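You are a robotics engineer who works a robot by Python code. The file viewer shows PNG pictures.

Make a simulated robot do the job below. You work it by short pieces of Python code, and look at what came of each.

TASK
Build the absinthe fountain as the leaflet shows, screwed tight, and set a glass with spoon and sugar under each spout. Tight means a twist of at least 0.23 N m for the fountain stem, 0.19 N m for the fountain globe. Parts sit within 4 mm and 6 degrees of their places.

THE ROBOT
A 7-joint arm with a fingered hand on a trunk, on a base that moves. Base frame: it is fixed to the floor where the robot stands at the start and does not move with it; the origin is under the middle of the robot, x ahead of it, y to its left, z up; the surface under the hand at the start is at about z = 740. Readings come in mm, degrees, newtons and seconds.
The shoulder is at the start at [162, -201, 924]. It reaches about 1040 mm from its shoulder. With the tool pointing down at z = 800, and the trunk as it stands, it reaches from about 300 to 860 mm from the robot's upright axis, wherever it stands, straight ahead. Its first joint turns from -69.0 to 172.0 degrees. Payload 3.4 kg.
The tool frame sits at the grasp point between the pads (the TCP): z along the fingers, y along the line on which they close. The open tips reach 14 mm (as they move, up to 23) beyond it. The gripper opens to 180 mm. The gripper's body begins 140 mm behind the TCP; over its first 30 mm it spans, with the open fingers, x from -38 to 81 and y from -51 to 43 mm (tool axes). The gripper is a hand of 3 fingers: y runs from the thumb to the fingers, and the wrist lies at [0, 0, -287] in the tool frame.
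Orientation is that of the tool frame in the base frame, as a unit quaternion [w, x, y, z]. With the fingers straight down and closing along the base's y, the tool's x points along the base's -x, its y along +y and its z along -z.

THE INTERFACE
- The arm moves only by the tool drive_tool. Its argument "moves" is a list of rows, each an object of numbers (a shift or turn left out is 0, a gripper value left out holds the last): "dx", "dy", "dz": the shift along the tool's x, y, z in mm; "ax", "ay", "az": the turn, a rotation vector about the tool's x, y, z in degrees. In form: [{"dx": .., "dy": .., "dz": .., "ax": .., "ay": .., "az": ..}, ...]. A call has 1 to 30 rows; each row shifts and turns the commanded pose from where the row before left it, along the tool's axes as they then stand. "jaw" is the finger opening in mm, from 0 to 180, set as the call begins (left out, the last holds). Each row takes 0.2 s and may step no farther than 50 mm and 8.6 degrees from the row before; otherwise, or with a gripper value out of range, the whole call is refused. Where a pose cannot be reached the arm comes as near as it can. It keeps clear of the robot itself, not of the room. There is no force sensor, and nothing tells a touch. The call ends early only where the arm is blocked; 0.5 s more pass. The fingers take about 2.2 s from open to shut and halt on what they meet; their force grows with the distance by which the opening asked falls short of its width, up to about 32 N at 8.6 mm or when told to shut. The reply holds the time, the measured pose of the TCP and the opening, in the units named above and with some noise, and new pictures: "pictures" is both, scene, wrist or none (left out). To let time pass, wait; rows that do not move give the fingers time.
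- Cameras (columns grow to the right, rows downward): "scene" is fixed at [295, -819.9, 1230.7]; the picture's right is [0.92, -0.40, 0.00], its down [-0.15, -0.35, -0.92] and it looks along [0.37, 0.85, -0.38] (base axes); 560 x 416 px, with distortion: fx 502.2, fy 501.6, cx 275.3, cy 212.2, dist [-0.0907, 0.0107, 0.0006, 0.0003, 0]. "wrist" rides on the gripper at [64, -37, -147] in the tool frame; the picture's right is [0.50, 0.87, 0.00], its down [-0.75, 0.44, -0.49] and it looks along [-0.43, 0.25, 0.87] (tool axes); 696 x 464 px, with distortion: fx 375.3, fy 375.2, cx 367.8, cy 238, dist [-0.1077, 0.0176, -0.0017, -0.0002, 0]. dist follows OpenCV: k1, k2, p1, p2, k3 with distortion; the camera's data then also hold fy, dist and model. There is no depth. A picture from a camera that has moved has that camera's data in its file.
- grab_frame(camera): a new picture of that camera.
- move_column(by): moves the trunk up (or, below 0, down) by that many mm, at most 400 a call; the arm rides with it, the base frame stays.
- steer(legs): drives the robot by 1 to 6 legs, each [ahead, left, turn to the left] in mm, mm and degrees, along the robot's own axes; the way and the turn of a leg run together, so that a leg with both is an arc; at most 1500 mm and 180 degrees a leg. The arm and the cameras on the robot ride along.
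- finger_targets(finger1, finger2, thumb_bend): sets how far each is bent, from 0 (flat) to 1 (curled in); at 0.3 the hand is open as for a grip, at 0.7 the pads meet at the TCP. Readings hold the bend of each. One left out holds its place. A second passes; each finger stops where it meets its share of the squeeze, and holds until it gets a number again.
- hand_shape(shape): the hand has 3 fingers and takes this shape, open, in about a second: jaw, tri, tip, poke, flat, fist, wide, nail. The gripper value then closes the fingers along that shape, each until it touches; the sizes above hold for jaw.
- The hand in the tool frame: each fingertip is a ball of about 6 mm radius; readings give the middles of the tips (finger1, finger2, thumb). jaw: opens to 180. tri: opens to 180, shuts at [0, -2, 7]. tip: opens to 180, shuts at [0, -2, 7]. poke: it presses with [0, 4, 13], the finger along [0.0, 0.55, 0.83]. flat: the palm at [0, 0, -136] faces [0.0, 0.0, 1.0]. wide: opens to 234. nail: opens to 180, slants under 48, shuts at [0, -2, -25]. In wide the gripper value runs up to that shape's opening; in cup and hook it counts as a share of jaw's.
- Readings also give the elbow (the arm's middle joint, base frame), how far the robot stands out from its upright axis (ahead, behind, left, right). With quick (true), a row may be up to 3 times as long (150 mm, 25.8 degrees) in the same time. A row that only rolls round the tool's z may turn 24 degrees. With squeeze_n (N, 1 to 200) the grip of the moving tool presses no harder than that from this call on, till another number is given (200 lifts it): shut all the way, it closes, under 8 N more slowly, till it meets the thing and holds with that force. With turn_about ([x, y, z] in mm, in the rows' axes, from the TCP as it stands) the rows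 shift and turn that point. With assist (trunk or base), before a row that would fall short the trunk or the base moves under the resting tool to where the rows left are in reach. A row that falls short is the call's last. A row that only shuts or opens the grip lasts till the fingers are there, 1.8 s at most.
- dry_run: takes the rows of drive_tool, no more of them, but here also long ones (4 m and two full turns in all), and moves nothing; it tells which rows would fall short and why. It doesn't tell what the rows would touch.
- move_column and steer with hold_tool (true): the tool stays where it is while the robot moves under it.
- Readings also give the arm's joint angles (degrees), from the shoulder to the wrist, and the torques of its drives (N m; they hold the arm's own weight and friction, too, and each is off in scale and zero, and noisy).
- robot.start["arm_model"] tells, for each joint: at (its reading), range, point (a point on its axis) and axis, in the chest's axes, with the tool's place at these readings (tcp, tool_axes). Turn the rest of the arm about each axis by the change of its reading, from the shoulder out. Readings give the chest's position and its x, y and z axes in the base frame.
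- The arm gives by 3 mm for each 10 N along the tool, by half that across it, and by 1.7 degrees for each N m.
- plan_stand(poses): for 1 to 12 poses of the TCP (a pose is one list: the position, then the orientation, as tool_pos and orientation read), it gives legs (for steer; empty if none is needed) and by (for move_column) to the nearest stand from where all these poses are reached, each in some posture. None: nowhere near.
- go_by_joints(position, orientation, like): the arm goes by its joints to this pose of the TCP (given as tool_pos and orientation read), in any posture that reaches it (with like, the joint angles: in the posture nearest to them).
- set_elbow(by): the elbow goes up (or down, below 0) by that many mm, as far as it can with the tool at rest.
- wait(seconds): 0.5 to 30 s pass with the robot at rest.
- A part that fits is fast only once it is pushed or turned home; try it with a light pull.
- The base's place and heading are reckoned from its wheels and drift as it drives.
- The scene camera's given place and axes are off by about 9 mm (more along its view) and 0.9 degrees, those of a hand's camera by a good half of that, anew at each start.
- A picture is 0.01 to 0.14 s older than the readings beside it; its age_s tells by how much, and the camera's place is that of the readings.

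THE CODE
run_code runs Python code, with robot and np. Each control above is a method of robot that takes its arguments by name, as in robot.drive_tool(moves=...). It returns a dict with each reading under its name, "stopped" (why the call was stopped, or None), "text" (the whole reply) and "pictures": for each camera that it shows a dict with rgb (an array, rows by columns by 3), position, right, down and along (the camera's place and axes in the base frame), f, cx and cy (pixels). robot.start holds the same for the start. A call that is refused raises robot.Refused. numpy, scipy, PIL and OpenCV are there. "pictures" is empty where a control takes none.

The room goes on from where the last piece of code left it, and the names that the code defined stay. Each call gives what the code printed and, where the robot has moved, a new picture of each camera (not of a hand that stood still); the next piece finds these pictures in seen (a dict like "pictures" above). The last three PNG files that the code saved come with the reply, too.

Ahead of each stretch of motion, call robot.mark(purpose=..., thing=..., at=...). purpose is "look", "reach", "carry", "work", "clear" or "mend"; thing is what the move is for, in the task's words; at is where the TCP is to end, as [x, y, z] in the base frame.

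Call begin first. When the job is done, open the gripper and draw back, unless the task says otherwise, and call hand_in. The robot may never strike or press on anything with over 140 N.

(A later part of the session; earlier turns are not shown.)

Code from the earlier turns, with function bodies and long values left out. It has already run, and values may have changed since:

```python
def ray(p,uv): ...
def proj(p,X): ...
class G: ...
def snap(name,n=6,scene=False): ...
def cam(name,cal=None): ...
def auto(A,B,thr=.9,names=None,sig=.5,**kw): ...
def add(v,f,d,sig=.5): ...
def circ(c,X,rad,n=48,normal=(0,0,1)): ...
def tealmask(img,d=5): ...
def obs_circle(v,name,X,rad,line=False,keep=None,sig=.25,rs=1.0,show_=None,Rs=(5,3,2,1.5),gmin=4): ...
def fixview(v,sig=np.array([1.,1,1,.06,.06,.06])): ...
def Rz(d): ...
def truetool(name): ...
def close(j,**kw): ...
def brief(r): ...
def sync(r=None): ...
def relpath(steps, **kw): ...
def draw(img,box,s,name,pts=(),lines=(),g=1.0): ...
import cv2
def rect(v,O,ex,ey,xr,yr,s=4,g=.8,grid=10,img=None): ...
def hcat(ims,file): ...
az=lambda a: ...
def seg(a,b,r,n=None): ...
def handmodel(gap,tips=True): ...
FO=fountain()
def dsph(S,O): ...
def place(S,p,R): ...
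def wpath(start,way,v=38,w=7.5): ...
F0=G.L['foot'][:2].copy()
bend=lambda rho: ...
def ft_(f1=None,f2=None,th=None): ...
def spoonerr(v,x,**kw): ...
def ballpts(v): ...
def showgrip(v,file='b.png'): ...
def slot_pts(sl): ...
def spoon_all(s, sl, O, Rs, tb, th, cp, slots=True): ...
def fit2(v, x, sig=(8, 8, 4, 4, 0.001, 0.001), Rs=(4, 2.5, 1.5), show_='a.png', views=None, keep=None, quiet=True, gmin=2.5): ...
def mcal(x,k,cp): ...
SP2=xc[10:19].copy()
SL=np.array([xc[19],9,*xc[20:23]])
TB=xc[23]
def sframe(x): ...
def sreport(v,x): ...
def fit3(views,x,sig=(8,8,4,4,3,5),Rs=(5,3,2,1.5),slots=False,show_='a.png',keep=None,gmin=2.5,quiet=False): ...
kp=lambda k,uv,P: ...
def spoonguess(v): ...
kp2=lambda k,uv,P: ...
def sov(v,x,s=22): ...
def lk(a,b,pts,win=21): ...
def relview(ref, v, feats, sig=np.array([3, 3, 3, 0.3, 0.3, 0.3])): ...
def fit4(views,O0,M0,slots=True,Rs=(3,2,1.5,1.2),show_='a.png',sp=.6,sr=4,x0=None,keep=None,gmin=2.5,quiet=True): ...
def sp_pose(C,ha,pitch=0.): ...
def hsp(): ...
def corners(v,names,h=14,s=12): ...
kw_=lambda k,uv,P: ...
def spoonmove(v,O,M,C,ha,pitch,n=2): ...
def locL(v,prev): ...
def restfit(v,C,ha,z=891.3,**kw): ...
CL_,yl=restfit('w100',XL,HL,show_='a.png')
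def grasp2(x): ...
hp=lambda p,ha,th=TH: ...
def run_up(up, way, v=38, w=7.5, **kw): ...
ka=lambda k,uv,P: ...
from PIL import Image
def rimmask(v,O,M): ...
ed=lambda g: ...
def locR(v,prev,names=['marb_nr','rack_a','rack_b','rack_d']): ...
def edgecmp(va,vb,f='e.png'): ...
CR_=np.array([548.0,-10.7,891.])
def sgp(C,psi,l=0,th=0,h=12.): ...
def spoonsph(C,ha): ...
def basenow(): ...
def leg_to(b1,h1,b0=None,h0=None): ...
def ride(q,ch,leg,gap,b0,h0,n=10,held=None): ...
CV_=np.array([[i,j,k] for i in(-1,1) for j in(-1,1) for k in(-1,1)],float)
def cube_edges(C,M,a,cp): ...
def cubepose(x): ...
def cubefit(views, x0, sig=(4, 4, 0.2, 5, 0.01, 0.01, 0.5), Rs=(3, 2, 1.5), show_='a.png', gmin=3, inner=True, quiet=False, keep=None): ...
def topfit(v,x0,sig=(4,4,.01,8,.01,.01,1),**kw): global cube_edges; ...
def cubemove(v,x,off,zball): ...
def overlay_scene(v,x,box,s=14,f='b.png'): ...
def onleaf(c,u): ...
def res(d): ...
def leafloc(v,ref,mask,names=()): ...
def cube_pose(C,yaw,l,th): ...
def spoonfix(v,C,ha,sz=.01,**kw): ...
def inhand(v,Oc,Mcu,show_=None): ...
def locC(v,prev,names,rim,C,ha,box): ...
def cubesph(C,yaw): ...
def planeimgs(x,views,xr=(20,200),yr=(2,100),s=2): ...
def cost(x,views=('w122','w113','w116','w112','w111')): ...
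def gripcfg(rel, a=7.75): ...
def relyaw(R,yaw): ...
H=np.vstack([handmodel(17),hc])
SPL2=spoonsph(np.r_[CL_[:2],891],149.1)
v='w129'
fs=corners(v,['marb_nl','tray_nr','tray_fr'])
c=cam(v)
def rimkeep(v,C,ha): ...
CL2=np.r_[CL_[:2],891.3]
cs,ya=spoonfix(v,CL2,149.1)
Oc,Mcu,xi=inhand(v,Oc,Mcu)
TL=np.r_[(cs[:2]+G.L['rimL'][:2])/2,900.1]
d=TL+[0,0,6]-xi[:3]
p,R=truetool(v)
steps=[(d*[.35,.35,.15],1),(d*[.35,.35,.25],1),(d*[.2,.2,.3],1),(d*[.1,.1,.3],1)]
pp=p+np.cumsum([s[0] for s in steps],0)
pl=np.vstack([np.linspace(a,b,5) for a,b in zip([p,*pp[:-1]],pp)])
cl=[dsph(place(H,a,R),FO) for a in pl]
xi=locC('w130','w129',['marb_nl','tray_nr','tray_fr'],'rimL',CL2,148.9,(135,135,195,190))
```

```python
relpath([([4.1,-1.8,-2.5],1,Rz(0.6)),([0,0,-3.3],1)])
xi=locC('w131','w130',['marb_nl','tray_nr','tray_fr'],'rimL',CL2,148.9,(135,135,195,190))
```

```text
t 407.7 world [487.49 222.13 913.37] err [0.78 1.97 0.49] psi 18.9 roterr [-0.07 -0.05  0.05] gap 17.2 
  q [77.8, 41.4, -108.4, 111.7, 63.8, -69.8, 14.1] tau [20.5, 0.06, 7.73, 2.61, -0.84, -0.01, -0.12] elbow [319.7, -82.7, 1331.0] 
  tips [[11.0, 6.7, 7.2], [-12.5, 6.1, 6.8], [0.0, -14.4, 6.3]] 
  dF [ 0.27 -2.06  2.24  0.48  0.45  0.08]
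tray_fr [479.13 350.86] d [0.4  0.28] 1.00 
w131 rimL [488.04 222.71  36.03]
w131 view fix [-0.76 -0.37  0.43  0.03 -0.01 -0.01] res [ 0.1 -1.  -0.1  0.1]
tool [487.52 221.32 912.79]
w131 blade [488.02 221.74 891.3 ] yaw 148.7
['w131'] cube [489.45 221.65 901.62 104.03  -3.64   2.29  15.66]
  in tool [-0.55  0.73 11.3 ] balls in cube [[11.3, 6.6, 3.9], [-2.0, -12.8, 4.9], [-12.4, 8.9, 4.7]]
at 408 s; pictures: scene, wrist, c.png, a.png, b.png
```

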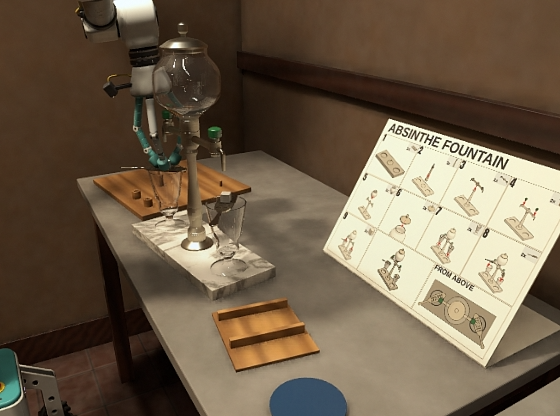

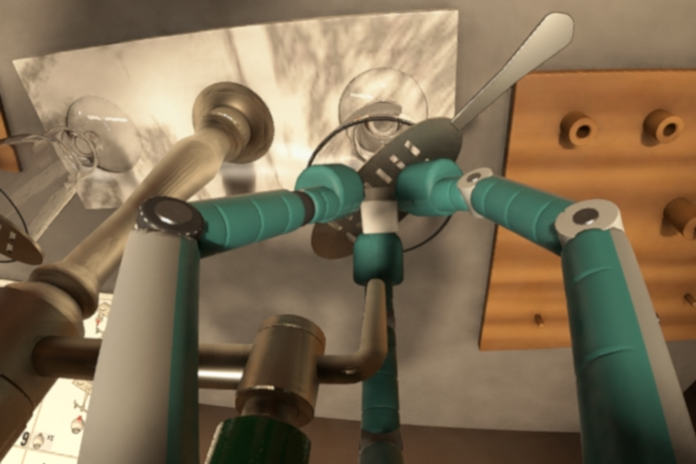

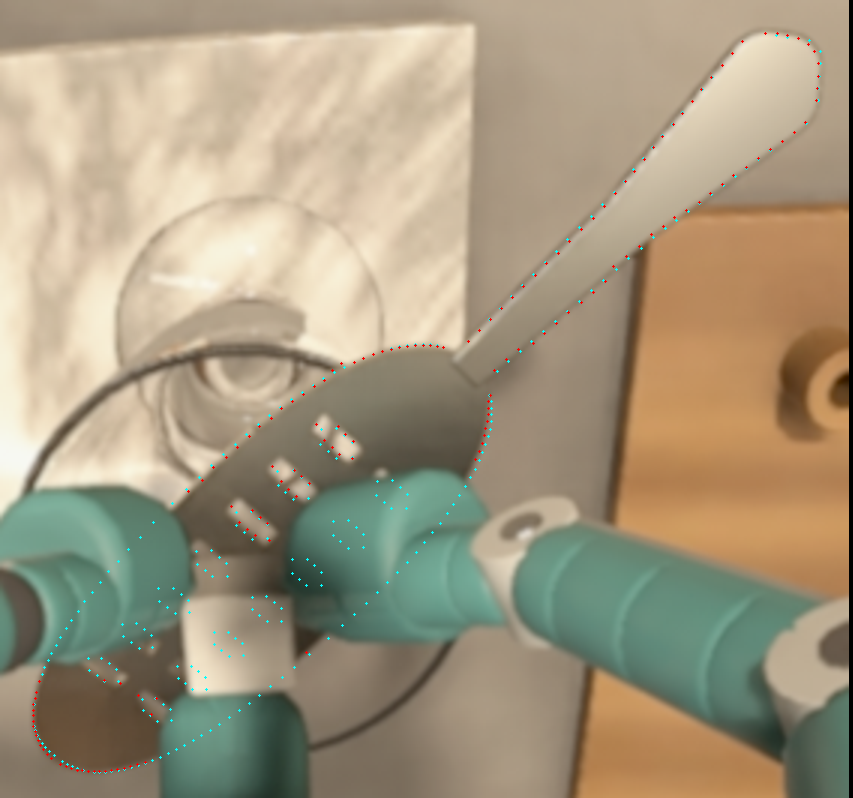

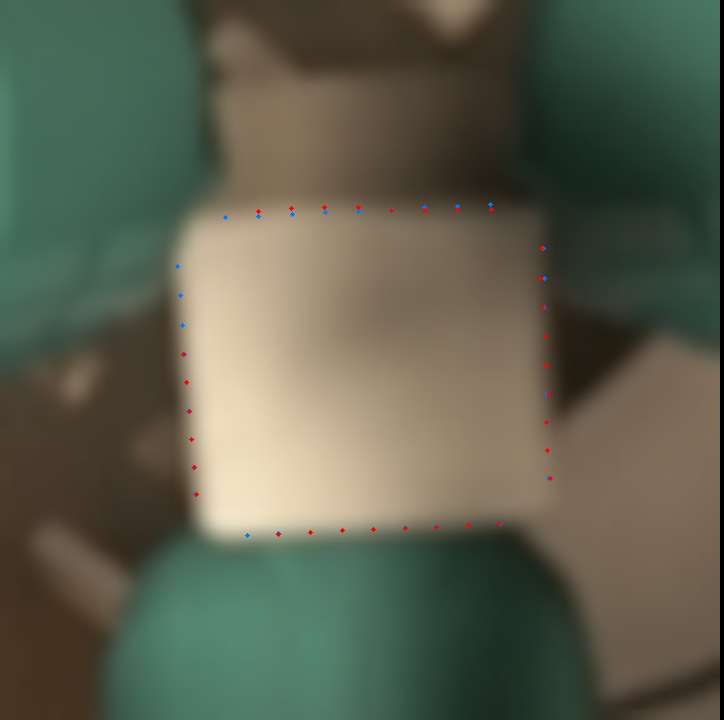

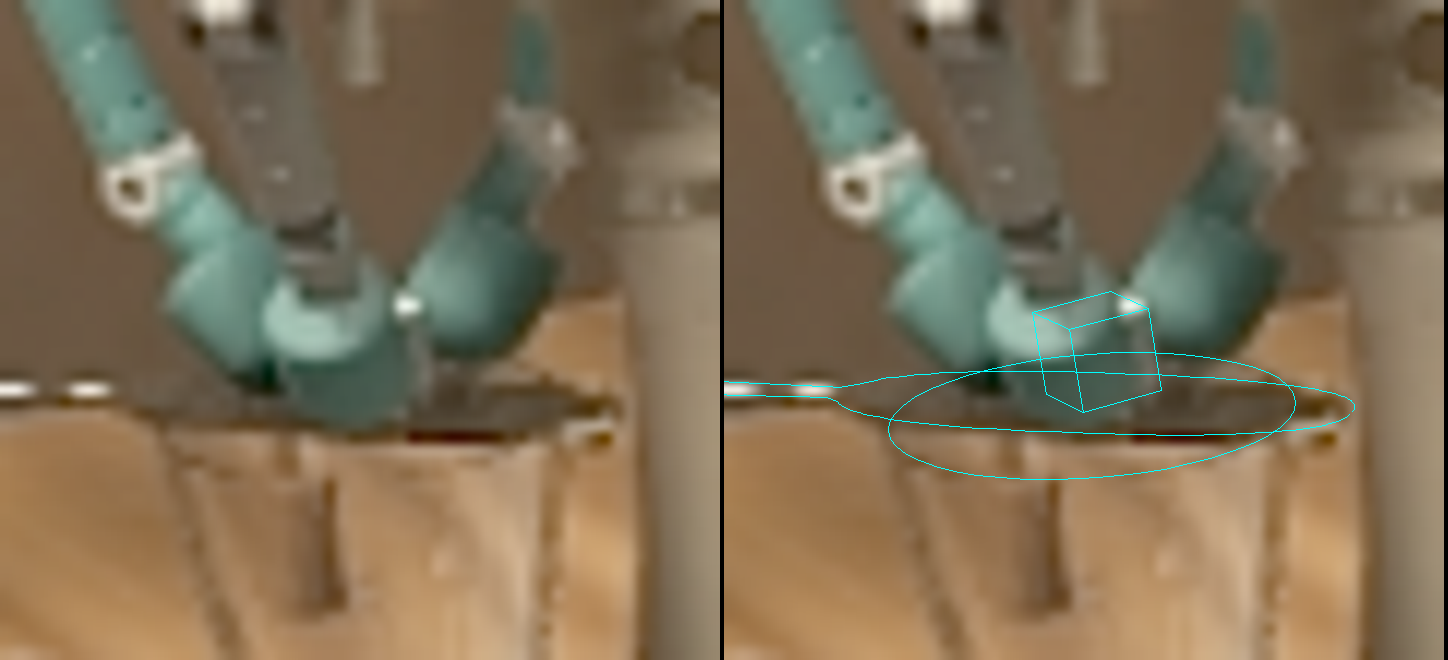

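```python
relpath([([-1.9,0.1,-0.8],1)])
xi=locC('w132','w131',['marb_nl','tray_nr','tray_fr'],'rimL',CL2,148.9,(135,135,195,190))
```

```text
t 408.3 world [485.66 221.48 913.18] err [0.85 1.23 1.1 ] psi 18.8 roterr [-0.13 -0.03 -0.09] gap 17.2 
  q [77.7, 41.6, -108.5, 112.1, 63.5, -69.9, 14.4] tau [20.33, 1.33, 8.22, 2.5, -0.88, -0.09, -0.01] elbow [318.9, -81.5, 1330.1] 
  tips [[11.0, 6.7, 7.2], [-10.9, 6.0, 6.9], [0.0, -14.4, 6.3]] 
  dF [ 0.86  2.14 -1.29 -0.55  0.24  0.05]
tray_fr [479.02 352.06] d [1.44 0.65] 1.00 
w132 rimL [488.16 222.72  36.09]
w132 view fix [-0.67 -0.5   0.79  0.03 -0.03  0.  ] res [-0.9 -0.7  0.1  0.1]
tool [485.79 220.7  912.22]
w132 blade [488.17 221.66 891.3 ] yaw 148.8
['w132'] cube [487.47 221.03 901.05 104.89  -3.65   2.26  15.71]
  in tool [-0.32  0.64 11.28] balls in cube [[11.3, 6.2, 3.8], [-1.4, -11.6, 4.8], [-12.3, 8.8, 4.7]]
at 408 s; pictures: scene, wrist, c.png, a.png, b.png
```

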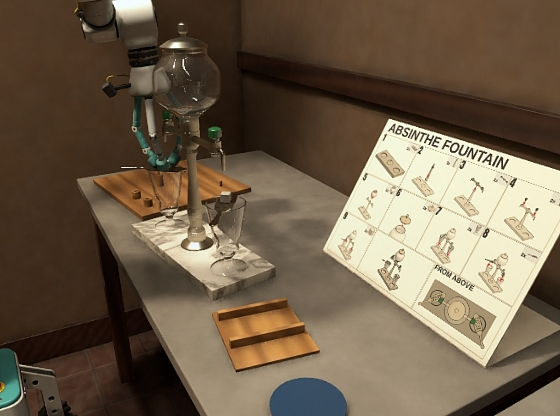

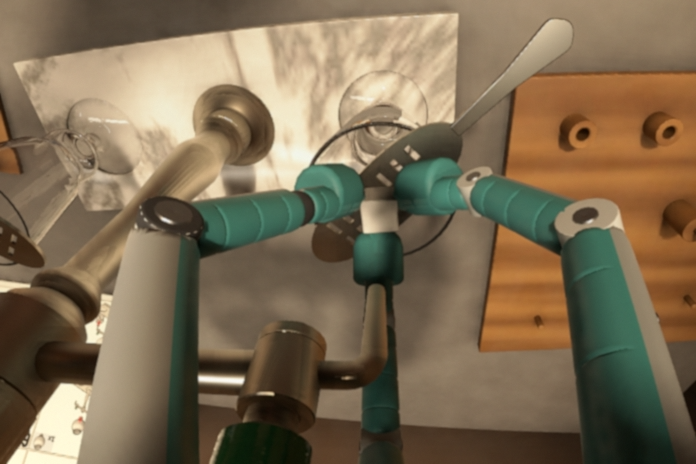

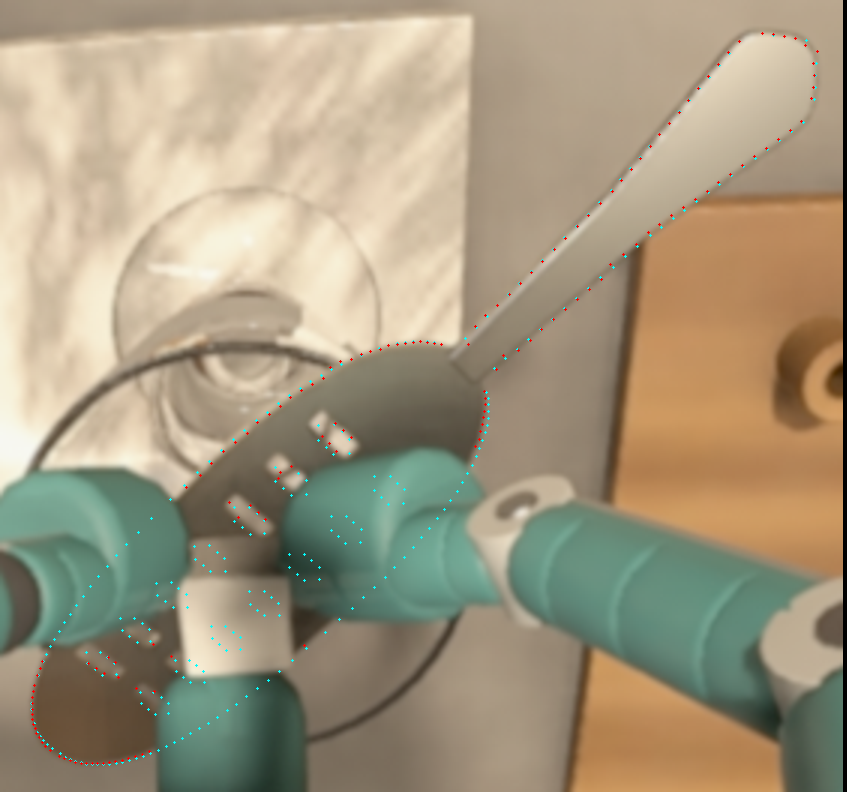

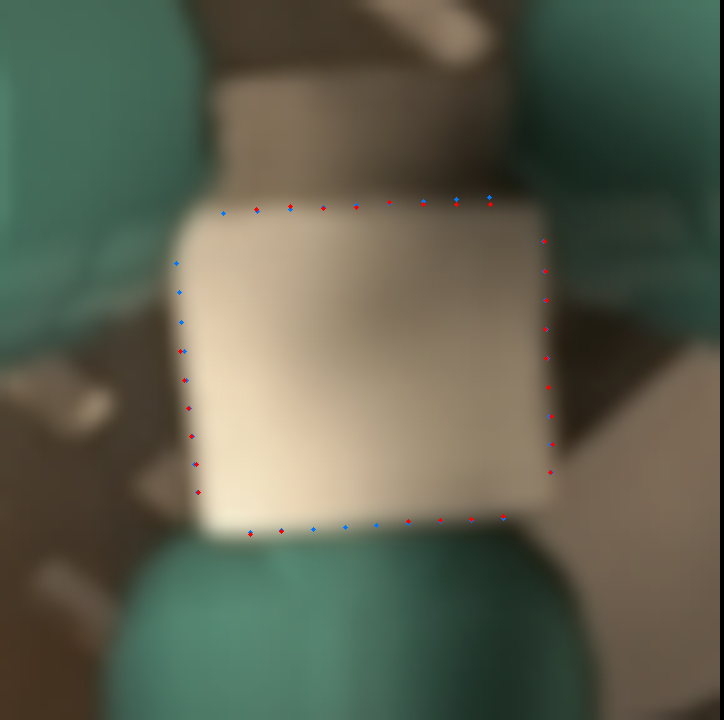

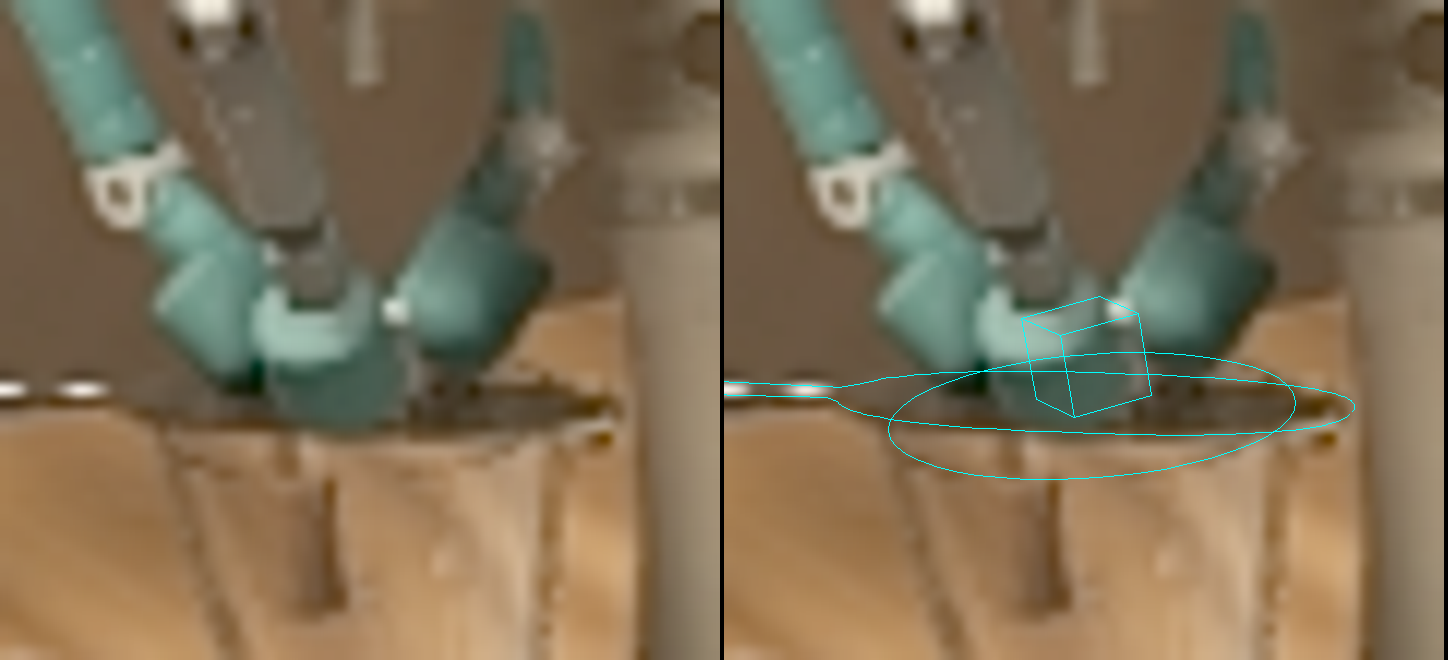

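```python
box=(115,150,195,185)
ims=[draw(cam('s_'+v)['rgb'],box,16,None,g=.6) for v in('w131','w132')]
a,b=[cam('s_'+v)['rgb'].astype(float) for v in('w131','w132')];b=b*a.mean()/b.mean();dd=np.clip(128+(b-a)*4,0,255).astype(np.uint8)
Image.fromarray(np.vstack(ims+[draw(dd,box,16,None)])).save('b.png')
hcat([rect(v,np.r_[CL_[:2],892.5],-az(148.8),az(58.8),(-110,55),(-25,25),s=5,grid=0).transpose(1,0,2)[::-1] for v in('w130','w131','w132')],'c.png')
for v in('w130','w131','w132'):
    p,R=truetool(v);print(v,dsph(place(handmodel(15),p,R),spoonsph(CL2,148.8)))
    x=fit3([v],np.r_[CL2-az(148.8)*47.3,148.8,0,0],sig=(2,2,.01,2,.01,8),quiet=True,slots=True,Rs=(2,1.5),show_=None,keep=lambda k,uv,P:~((uv[:,0]>355)&(uv[:,0]<405)&(uv[:,1]>183)));print(x)
```

```text
w130 8.200333551084551
[528.49 197.06 891.3  148.71   0.     0.5 ]
w131 2.402948402195049
[528.51 197.23 891.3  148.81   0.     3.69]
w132 2.0837405635525688
[528.72 197.22 891.3  148.92   0.     4.31]
at 408 s; pictures: b.png, c.png
```

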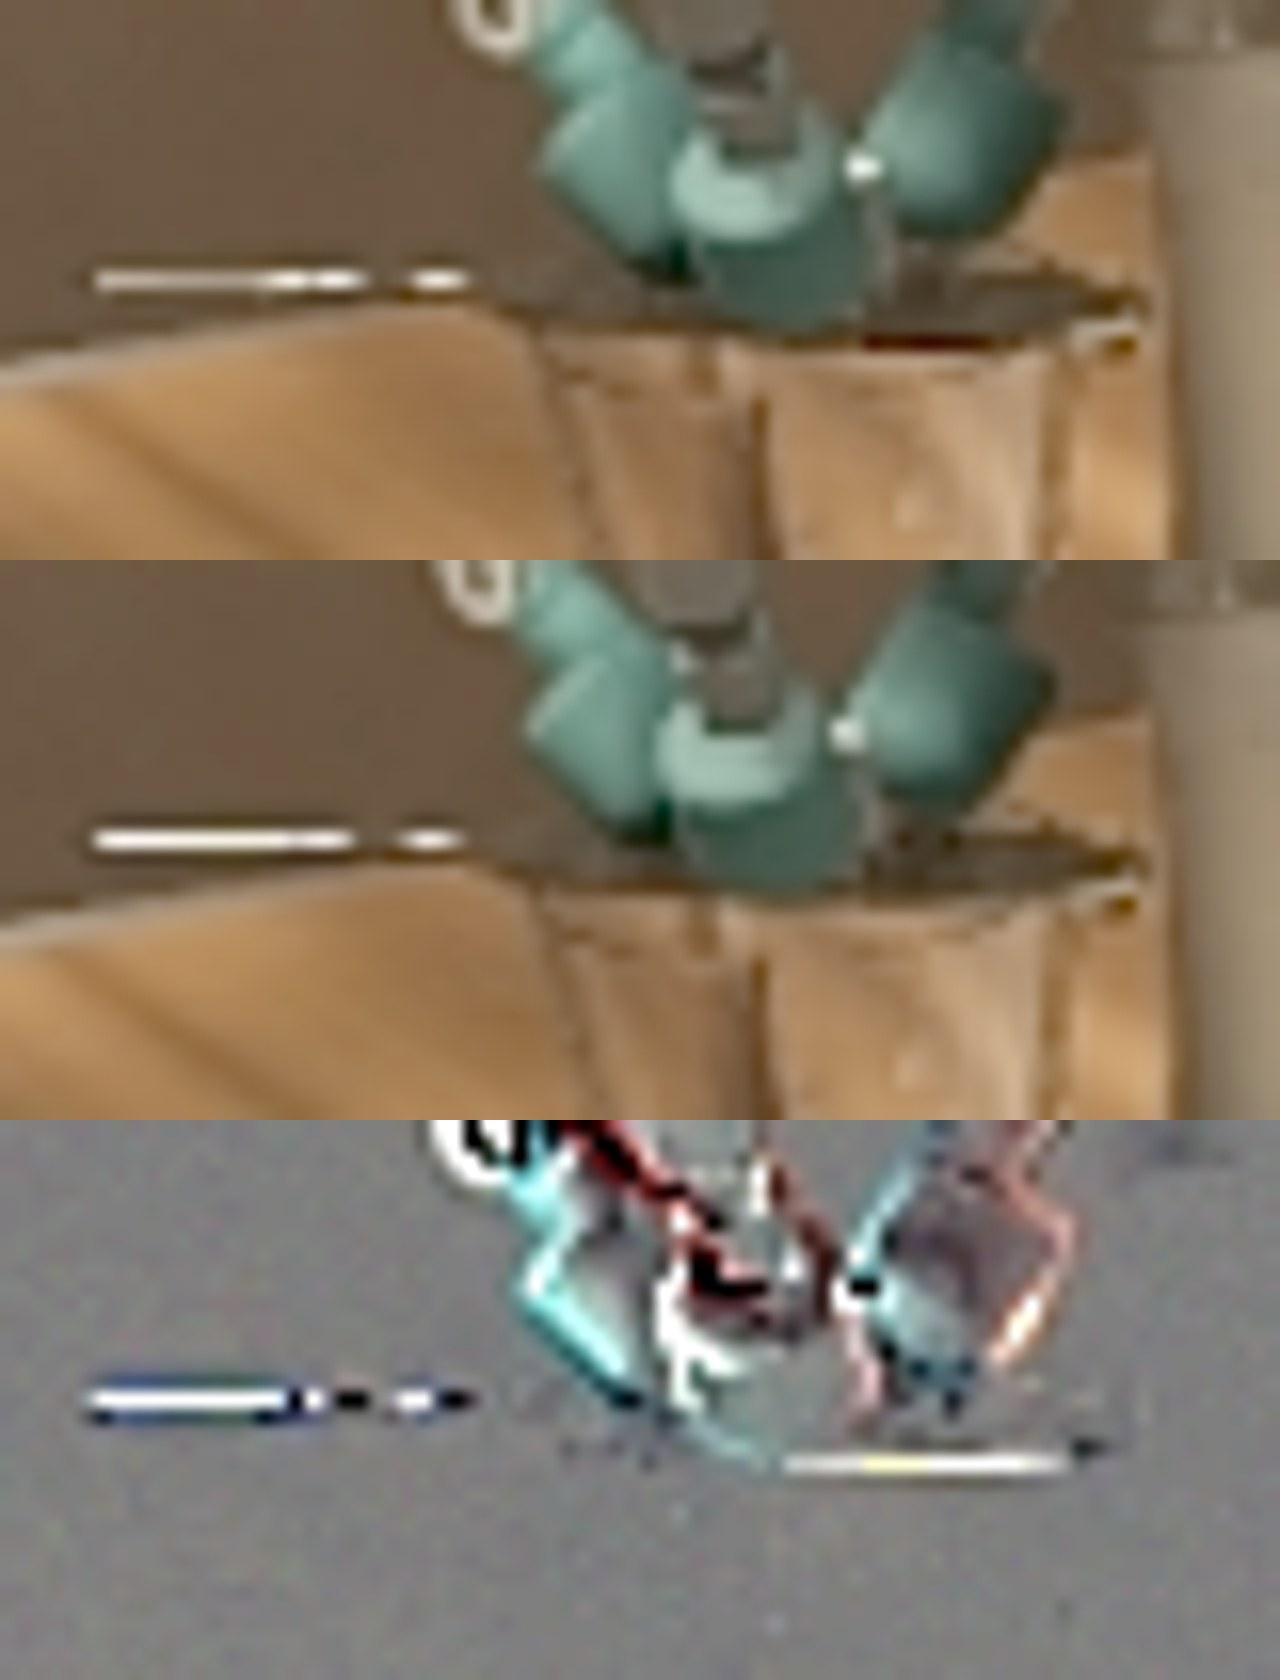

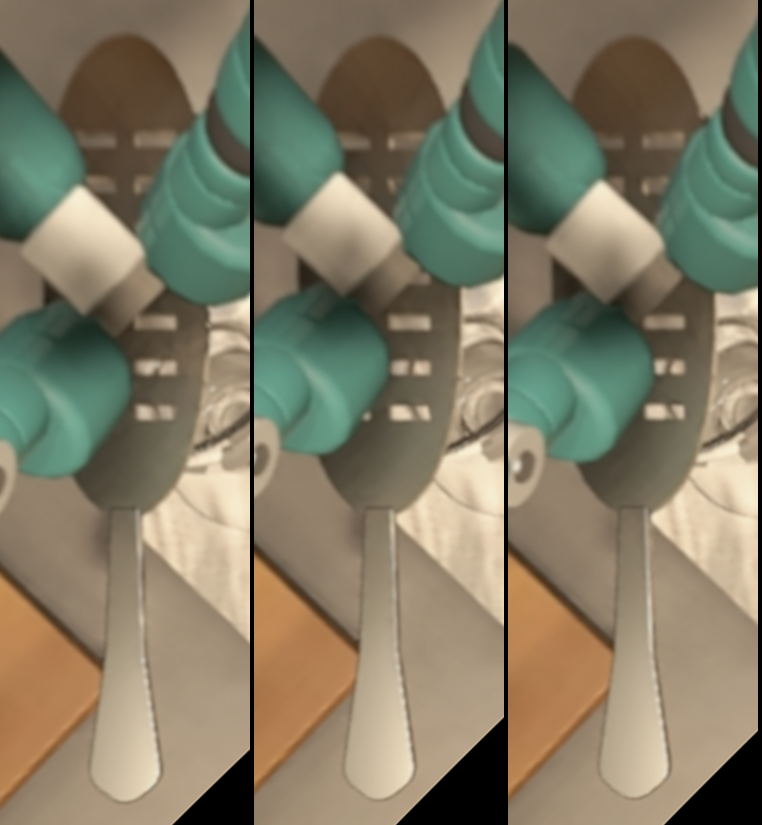

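```python
robot.mark(purpose='clear',thing='sugar cube',at=[466,265,932])
r=close(28);brief(r)
v='w133';snap(v,12,True);auto('w132',v,names=['marb_nl','tray_nr','tray_fr'],thr=.85)
obs_circle(v,'rimL',G.L['rimL'],35.9,line=True,keep=rimkeep(v,CL2,148.8),show_=None);fixview(v);print('tool',truetool(v)[0])
spoonfix(v,CL2,148.8,show_='c.png')
xL=topfit(v,[488,221.2,899.9,104.4,0,0,15.8])
Image.fromarray(draw(cam('s_'+v)['rgb'],(115,135,195,190),14,None,g=.6)).save('b.png')
```

```text
t 409.5 q7 14.4 tau7 -0.06 gap 27.2 rad [19.3 20.1 19.5] lat [0.8 0.2 0.5] tipz [6.5 6.6 7. ] pos [489.5, 225.4, 912.4] 
tray_fr [478.94 352.39] d [0.97 0.74] 0.99 
w133 rimL [488.17 222.75  36.09]
w133 view fix [-0.7  -0.51  0.75  0.03 -0.03  0.  ] res [-0.9 -0.7  0.1  0. ]
tool [485.51 220.76 912.02]
w133 blade [487.97 222.04 891.3 ] yaw 148.9
['w133'] cube [487.29 221.36 899.9  106.43  -0.    -0.    15.91]
  in tool [-0.22  0.91 12.23] balls in cube [[17.4, 8.6, 4.2], [-2.3, -18.7, 7.5], [-16.0, 12.8, 4.7]]
at 410 s; pictures: scene, wrist, c.png, a.png, b.png
```

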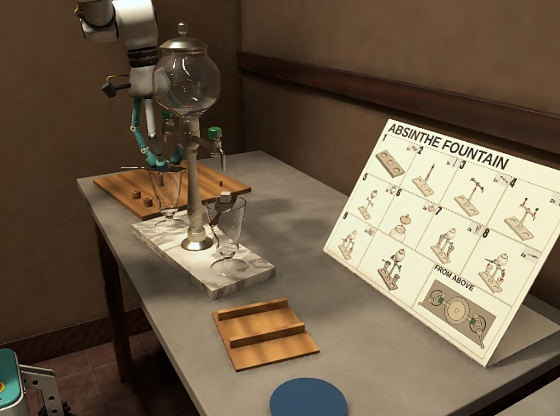

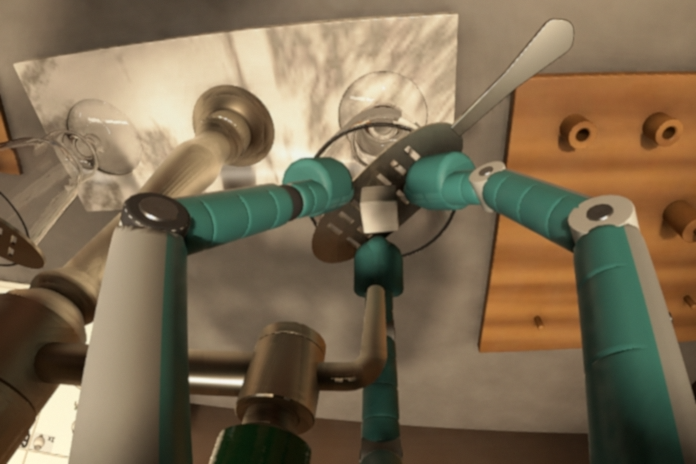

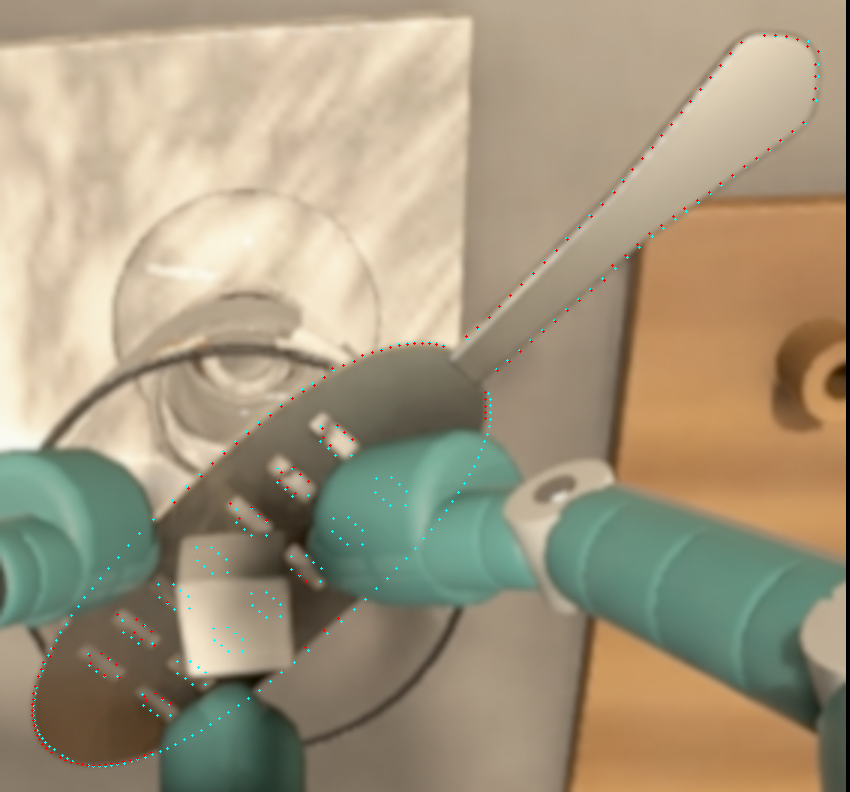

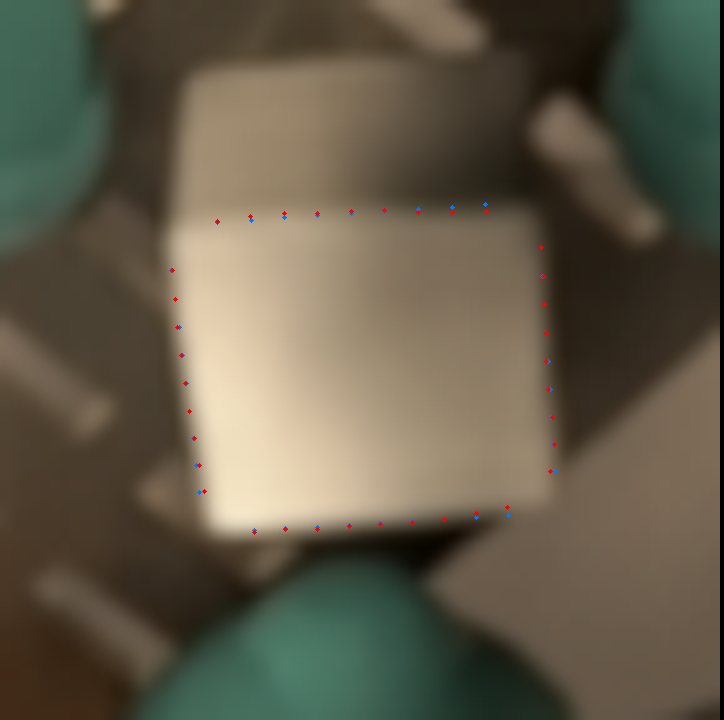

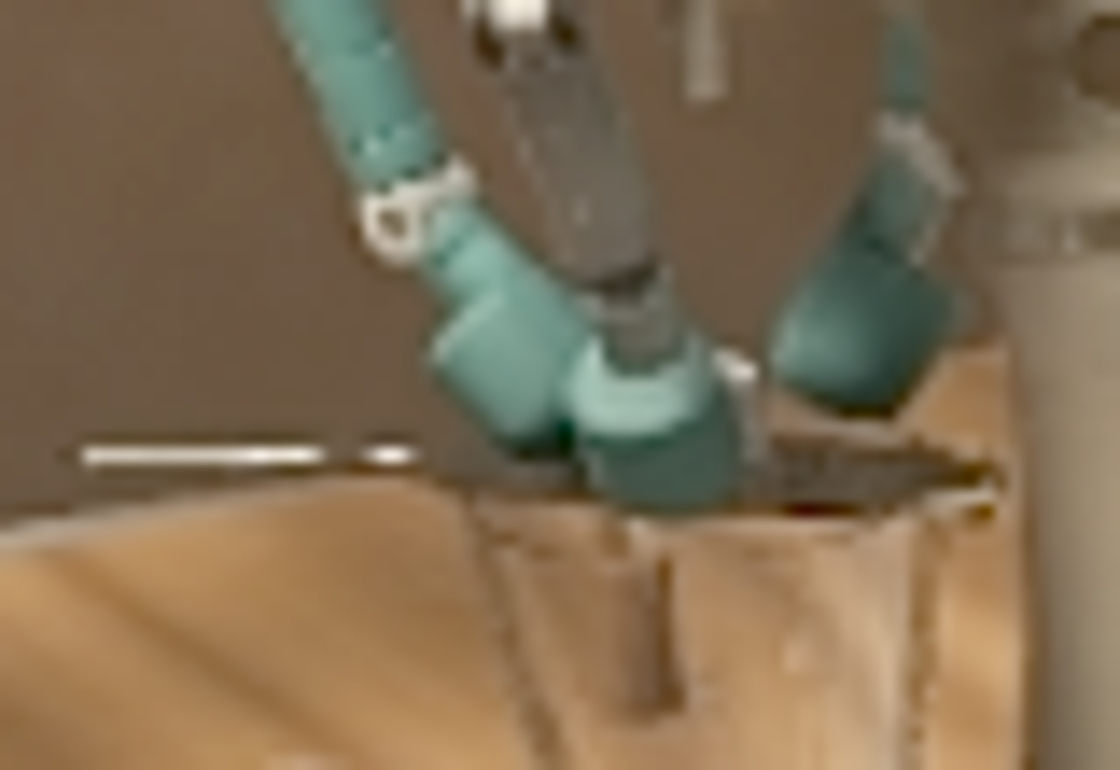

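```python
CUL=cubesph(xL[:3],xL[3]);SPL2=spoonsph(np.r_[488.,222,891.3],148.9);p0,R0=truetool('w133');H=handmodel(28)
for a in (105,112,120,130):
  for h in (16,19):
    o=az(a);wy=[(p0+u,R0) for u in ([0,0,7],o*1+[0,0,h-4],o*7+[0,0,h],o*45+[0,0,h+2],o*90+[0,0,h+4])];ps=wpath((p0,R0),wy,3,3)
    print(a,h,[round(min(float(dsph(place(H,x,y),S)) for x,y in ps[k:]),1) for S,k in ((CUL,0),(CUL,4),(FO,0))])
# refine the right tap from the close pictures
for v in ('w118','w120','w121'):
    c=cam(v);print(v,truetool(v)[0].round(1))
hcat([draw(cam(v)['rgb'],(365,250,605,464),3,None,lines=[circ(cam(v),[*K,z],r_) for K in [(541.9,13.2)] for z,r_ in ((1021,11),(1003,11),(997,10.5),(975,10.5))],g=.7) for v in('w120','w121')],'b.png')
```

```text
105 16 [4.6, 6.9, 9.6]
105 19 [4.6, 9.6, 8.3]
112 16 [4.6, 7.8, 10.5]
112 19 [4.6, 9.8, 8.8]
120 16 [4.6, 8.8, 9.4]
120 19 [4.6, 9.8, 7.9]
130 16 [4.6, 9.3, 7.4]
130 19 [4.6, 9.8, 6.4]
w118 [545.5 -12.1 917.7]
w120 [547.9 -11.3 909.4]
w121 [558.2 -53.8 929. ]
at 410 s; pictures: b.png
```

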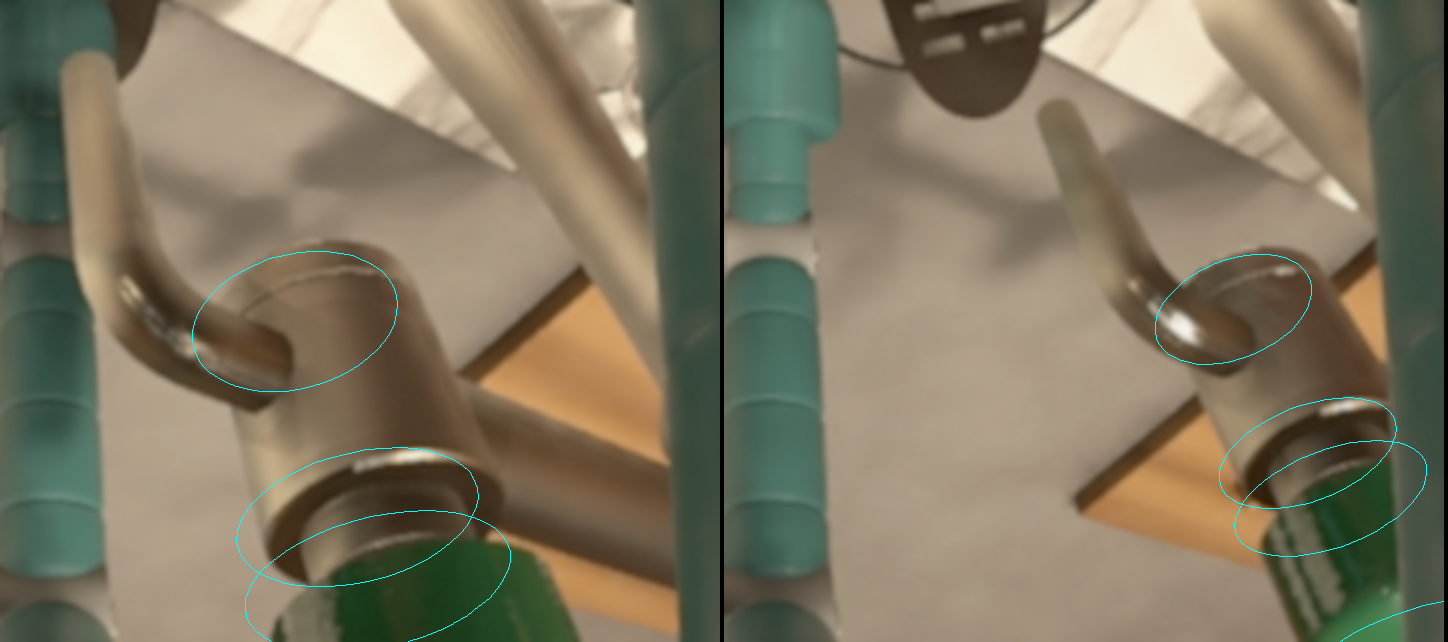

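```python
def tri2(obs):
    A=np.zeros((3,3));b=np.zeros(3)
    for v,u in obs:
        o,d=ray(cam(v),u);d=d/np.linalg.norm(d);P=np.eye(3)-np.outer(d,d);A+=P;b+=P@o
    X=np.linalg.solve(A,b);return X,[np.round(proj(cam(v),X)[0]-u,1) for v,u in obs]
print(tri2([('w120',(365+385/3,250+518/3)),('w121',(365+(1318-724)/3,250+456/3))]))
print(tri2([('w120',(365+88/3,250+66/3)),('w121',(365+(1057-724)/3,250+110/3))]))
K=np.array([540.9,14.6])
hcat([draw(cam(v)['rgb'],(365,250,605,464),3,None,lines=[circ(cam(v),[*K,z],r_) for z,r_ in ((1021,11),(1005,11),(997,10.3),(973.5,10.3))],g=.7) for v in('w120','w121')],'b.png')
c=cam('s_w128');Image.fromarray(draw(c['rgb'],(150,95,240,180),11,None,lines=[circ(c,[*K_,z],r_) for K_ in (K,2*F0[:2]-K) for z,r_ in ((1021,11),(1005,11),(997,10.3),(973.5,10.3))],g=.7)).save('c.png')
```

```text
(array([542.3 ,  20.25, 993.87]), [array([0.1, 0.3]), array([-0.1, -0.2])])
(array([545.07, -10.68, 950.38]), [array([-0.1,  0.3]), array([ 0. , -0.2])])
at 410 s; pictures: b.png, c.png
```

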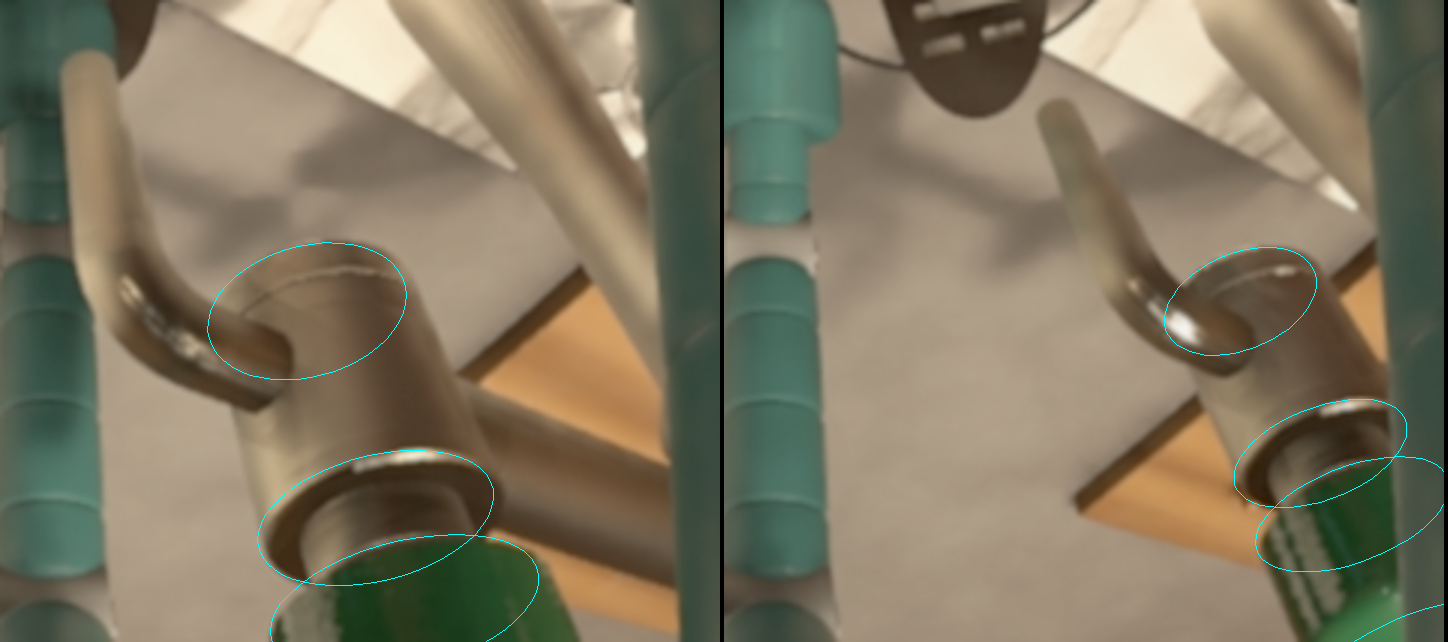

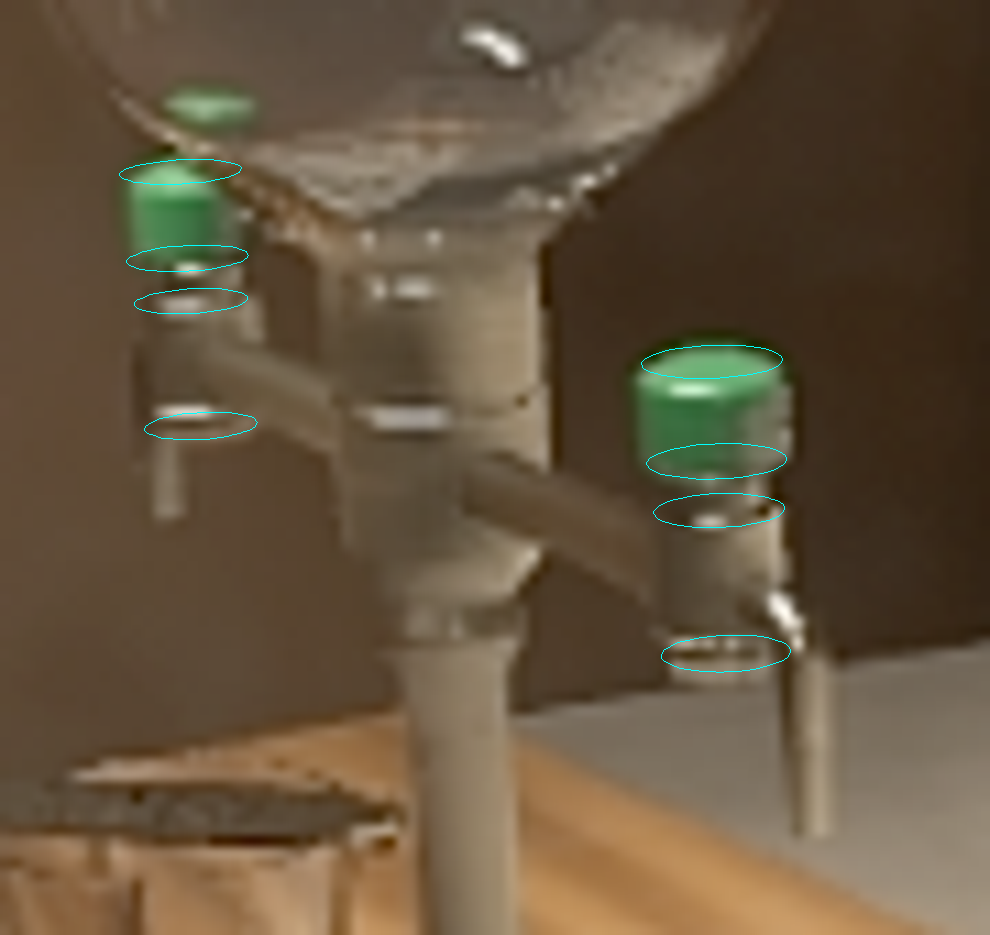

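```python
FO0=FO.copy();dM=az(103.2)[:2];F2=np.array(F0[:2])
keepF=FO0[(np.linalg.norm(FO0[:,:2]-F2,axis=1)<88)]
parts=[keepF]
for s in (1,-1):
    Kc=F2+s*dM*93;Sp=F2+s*dM*119.8
    parts+=[seg(np.r_[Kc,982],np.r_[Kc,1010],12),np.array([[*(Kc+9*az(a)[:2]),z,3] for a in range(0,360,20) for z in (1018.5,974)]),
            seg(np.r_[F2+s*dM*100,985],np.r_[F2+s*dM*112,985],4.5),seg(np.r_[F2+s*dM*112,985],np.r_[F2+s*dM*118,981.5],4.5),seg(np.r_[F2+s*dM*118,981.5],np.r_[Sp,975],4.5),seg(np.r_[Sp,975],np.r_[Sp,952],4)]
FO=np.vstack(parts);print(FO.shape)
CRc=np.array([548.4,-9.7,892.0]);Hg=handmodel(28);Hc=handmodel(17)
for psi in range(-50,21,5):
    row=[]
    for th in (0,3,5,7):
        row.append(max((round(min(float(dsph(place(Hh,*sgp(CRc,psi,l,th)),FO)) for Hh in (Hg,Hc)),1),l) for l in range(180,400,10)))
    print(psi,row)
```

```text
(192, 4)
-50 [(2.1, 390), (7.6, 390), (11.4, 390), (15.0, 380)]
-45 [(4.2, 390), (9.9, 390), (13.8, 390), (16.6, 370)]
-40 [(6.5, 390), (12.2, 390), (15.7, 370), (18.1, 350)]
-35 [(8.6, 390), (14.4, 380), (16.8, 350), (18.7, 330)]
-30 [(10.8, 390), (16.0, 350), (17.4, 330), (19.7, 320)]
-25 [(13.1, 390), (16.3, 320), (18.1, 310), (19.8, 300)]
-20 [(15.1, 390), (16.7, 290), (18.4, 290), (20.5, 290)]
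-15 [(12.7, 390), (16.6, 260), (18.3, 270), (19.5, 270)]
-10 [(10.4, 390), (15.8, 230), (17.8, 250), (19.7, 260)]
-5 [(8.2, 390), (13.9, 200), (16.8, 230), (18.3, 250)]
0 [(6.1, 390), (11.8, 190), (15.6, 200), (17.7, 230)]
5 [(3.8, 390), (9.4, 200), (13.3, 200), (16.6, 210)]
10 [(1.7, 390), (7.2, 190), (11.1, 180), (14.9, 190)]
15 [(0.0, 390), (5.3, 180), (9.1, 180), (12.9, 180)]
20 [(-1.8, 390), (3.2, 180), (7.0, 180), (10.9, 180)]
at 410 s; pictures: none, as the robot has not moved
```

```python
SPR=spoonsph(CR_,239.8);CUR=cubesph([548.4,-9.7,899.6],59)
def clr(psi,l,th,h=12.3):
    p,R=sgp(CRc,psi,l,th,h);return min(float(dsph(place(Hh,p,R),FO)) for Hh in (Hg,Hc)),min(float(dsph(place(Hh,p,R),SPR)) for Hh in (Hg,Hc))
best=[]
for pa in (-46,-44,-42,-40):
    A={(l,th):clr(pa,l,th) for l in range(290,400,10) for th in (2,3,4,5,6)};B={(l,th):clr(pa+44,l,th) for l in range(170,300,10) for th in (2,3,4,5,6)}
    for ka_,a in A.items():
        for kb_,b in B.items():
            tilt=np.linalg.norm(az(ka_[0]-44)*ka_[1]-az(kb_[0])*kb_[1])
            if tilt<=5 and a[1]>1.4 and b[1]>1.0: best.append((round(min(a[0],b[0]),1),pa,ka_,kb_,round(tilt,1),np.round(a,1).tolist(),np.round(b,1).tolist()))
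best.sort(reverse=True)
for b in best[:8]: print(b)
```

```text
(12.0, -40, (340, 4), (230, 5), np.float64(5.0), [12.2, 2.0], [12.0, 1.2])
(12.0, -40, (330, 5), (230, 5), np.float64(4.7), [12.8, 1.5], [12.0, 1.2])
(11.8, -44, (350, 5), (240, 4), np.float64(5.0), [12.5, 1.8], [11.8, 1.2])
(11.7, -40, (320, 5), (230, 5), np.float64(3.9), [11.7, 1.4], [12.0, 1.2])
(11.7, -40, (320, 5), (220, 5), np.float64(4.7), [11.7, 1.4], [12.8, 1.4])
(11.7, -42, (330, 5), (230, 5), np.float64(4.7), [11.7, 1.6], [13.1, 1.1])
(11.7, -42, (330, 5), (220, 4), np.float64(5.0), [11.7, 1.6], [12.0, 1.7])
(11.6, -44, (340, 5), (240, 4), np.float64(4.3), [11.6, 1.6], [11.8, 1.2])
at 410 s; pictures: none, as the robot has not moved
```

```python
p0,R0=truetool('w133');H=handmodel(28)
for a in (105,112,118):
  for h in (16,18):
    o=az(a);wy=[(p0+u,R0) for u in ([0,0,7],o*1+[0,0,h-4],o*7+[0,0,h],o*45+[0,0,h+2])];ps=wpath((p0,R0),wy,3,3)
    print(a,h,[round(min(float(dsph(place(H,x,y),S)) for x,y in ps[k:]),1) for S,k in ((CUL,0),(CUL,4),(FO,0))])
o=az(114);ups=[[0,0,7],o*1+[0,0,13.5],o*7+[0,0,17.5]];wy=[(p0+o*48+[0,0,19.5],R0)]
ps=wpath((p0,R0),[(p0+u,R0) for u in ups]+wy,3,3);cF=min(dsph(place(H,x,y),FO) for x,y in ps);cC=min(dsph(place(H,x,y),CUL) for x,y in ps[4:]);print(cF,cC)
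if cF>9 and cC>7:
    sync();relpath([(ups[0],1),(np.array(ups[1])-ups[0],1),(ups[2]-ups[1],1),(o*18+[0,0,1],1),(o*23+[0,0,1],1)])
    v='w134';snap(v,12,True);auto('w129',v,names=['marb_nl','tray_nr','tray_fr'],thr=.85)
    obs_circle(v,'rimL',G.L['rimL'],35.9,line=True,keep=rimkeep(v,CL2,148.8),show_=None);fixview(v);print('tool',truetool(v)[0])
    spoonfix(v,CL2,148.8,show_='c.png')
    xL2=topfit(v,xL)
```

```text
105 16 [4.7, 7.0, 13.6]
105 18 [4.7, 8.7, 12.3]
112 16 [4.7, 7.8, 14.6]
112 18 [4.7, 9.5, 13.6]
118 16 [4.7, 8.6, 13.8]
118 18 [4.7, 10.0, 12.8]
13.619968650770588 9.281454448739243
t 411.1 world [464.12 266.69 931.24] err [-2.29  1.98 -0.93] psi 18.9 roterr [-0.04 -0.12  0.18] gap 27.6 
  q [78.0, 37.2, -106.7, 114.5, 64.1, -73.9, 19.9] tau [20.29, 1.02, 8.57, 2.88, -0.69, 0.07, -0.08] elbow [334.3, -58.5, 1327.6] 
  tips [[16.3, 10.3, 6.5], [-17.5, 9.9, 6.6], [0.5, -19.5, 7.0]] 
  dF [ 1.82  1.6  -0.5  -0.53  0.4  -0.08]
marb_nl [386.75  26.42] d [ 0.76 -2.07] 0.99 
tray_nr [447.94  83.33] d [ 0.62 -1.77] 0.98 
tray_fr [437.34 344.75] d [ 0.47 -0.7 ] 0.99 
w134 rimL [485.87 221.98  35.94]
w134 view fix [-0.27  1.62  0.27  0.02 -0.02  0.01] res [ 0.1 -1.   0.3  1.4 -0.5 -2.3 -0.1  0.3]
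tool [465.58 266.69 931.95]
w134 blade [488.05 221.58 891.3 ] yaw 148.7
['w134'] cube [487.15 221.32 899.9  109.3   -0.    -0.    15.92]
  in tool [-31.6  -36.58  34.84] balls in cube [[67.8, 11.1, 24.1], [46.6, -15.0, 27.5], [34.6, 17.1, 24.6]]
at 411 s; pictures: scene, wrist, c.png, a.png
```

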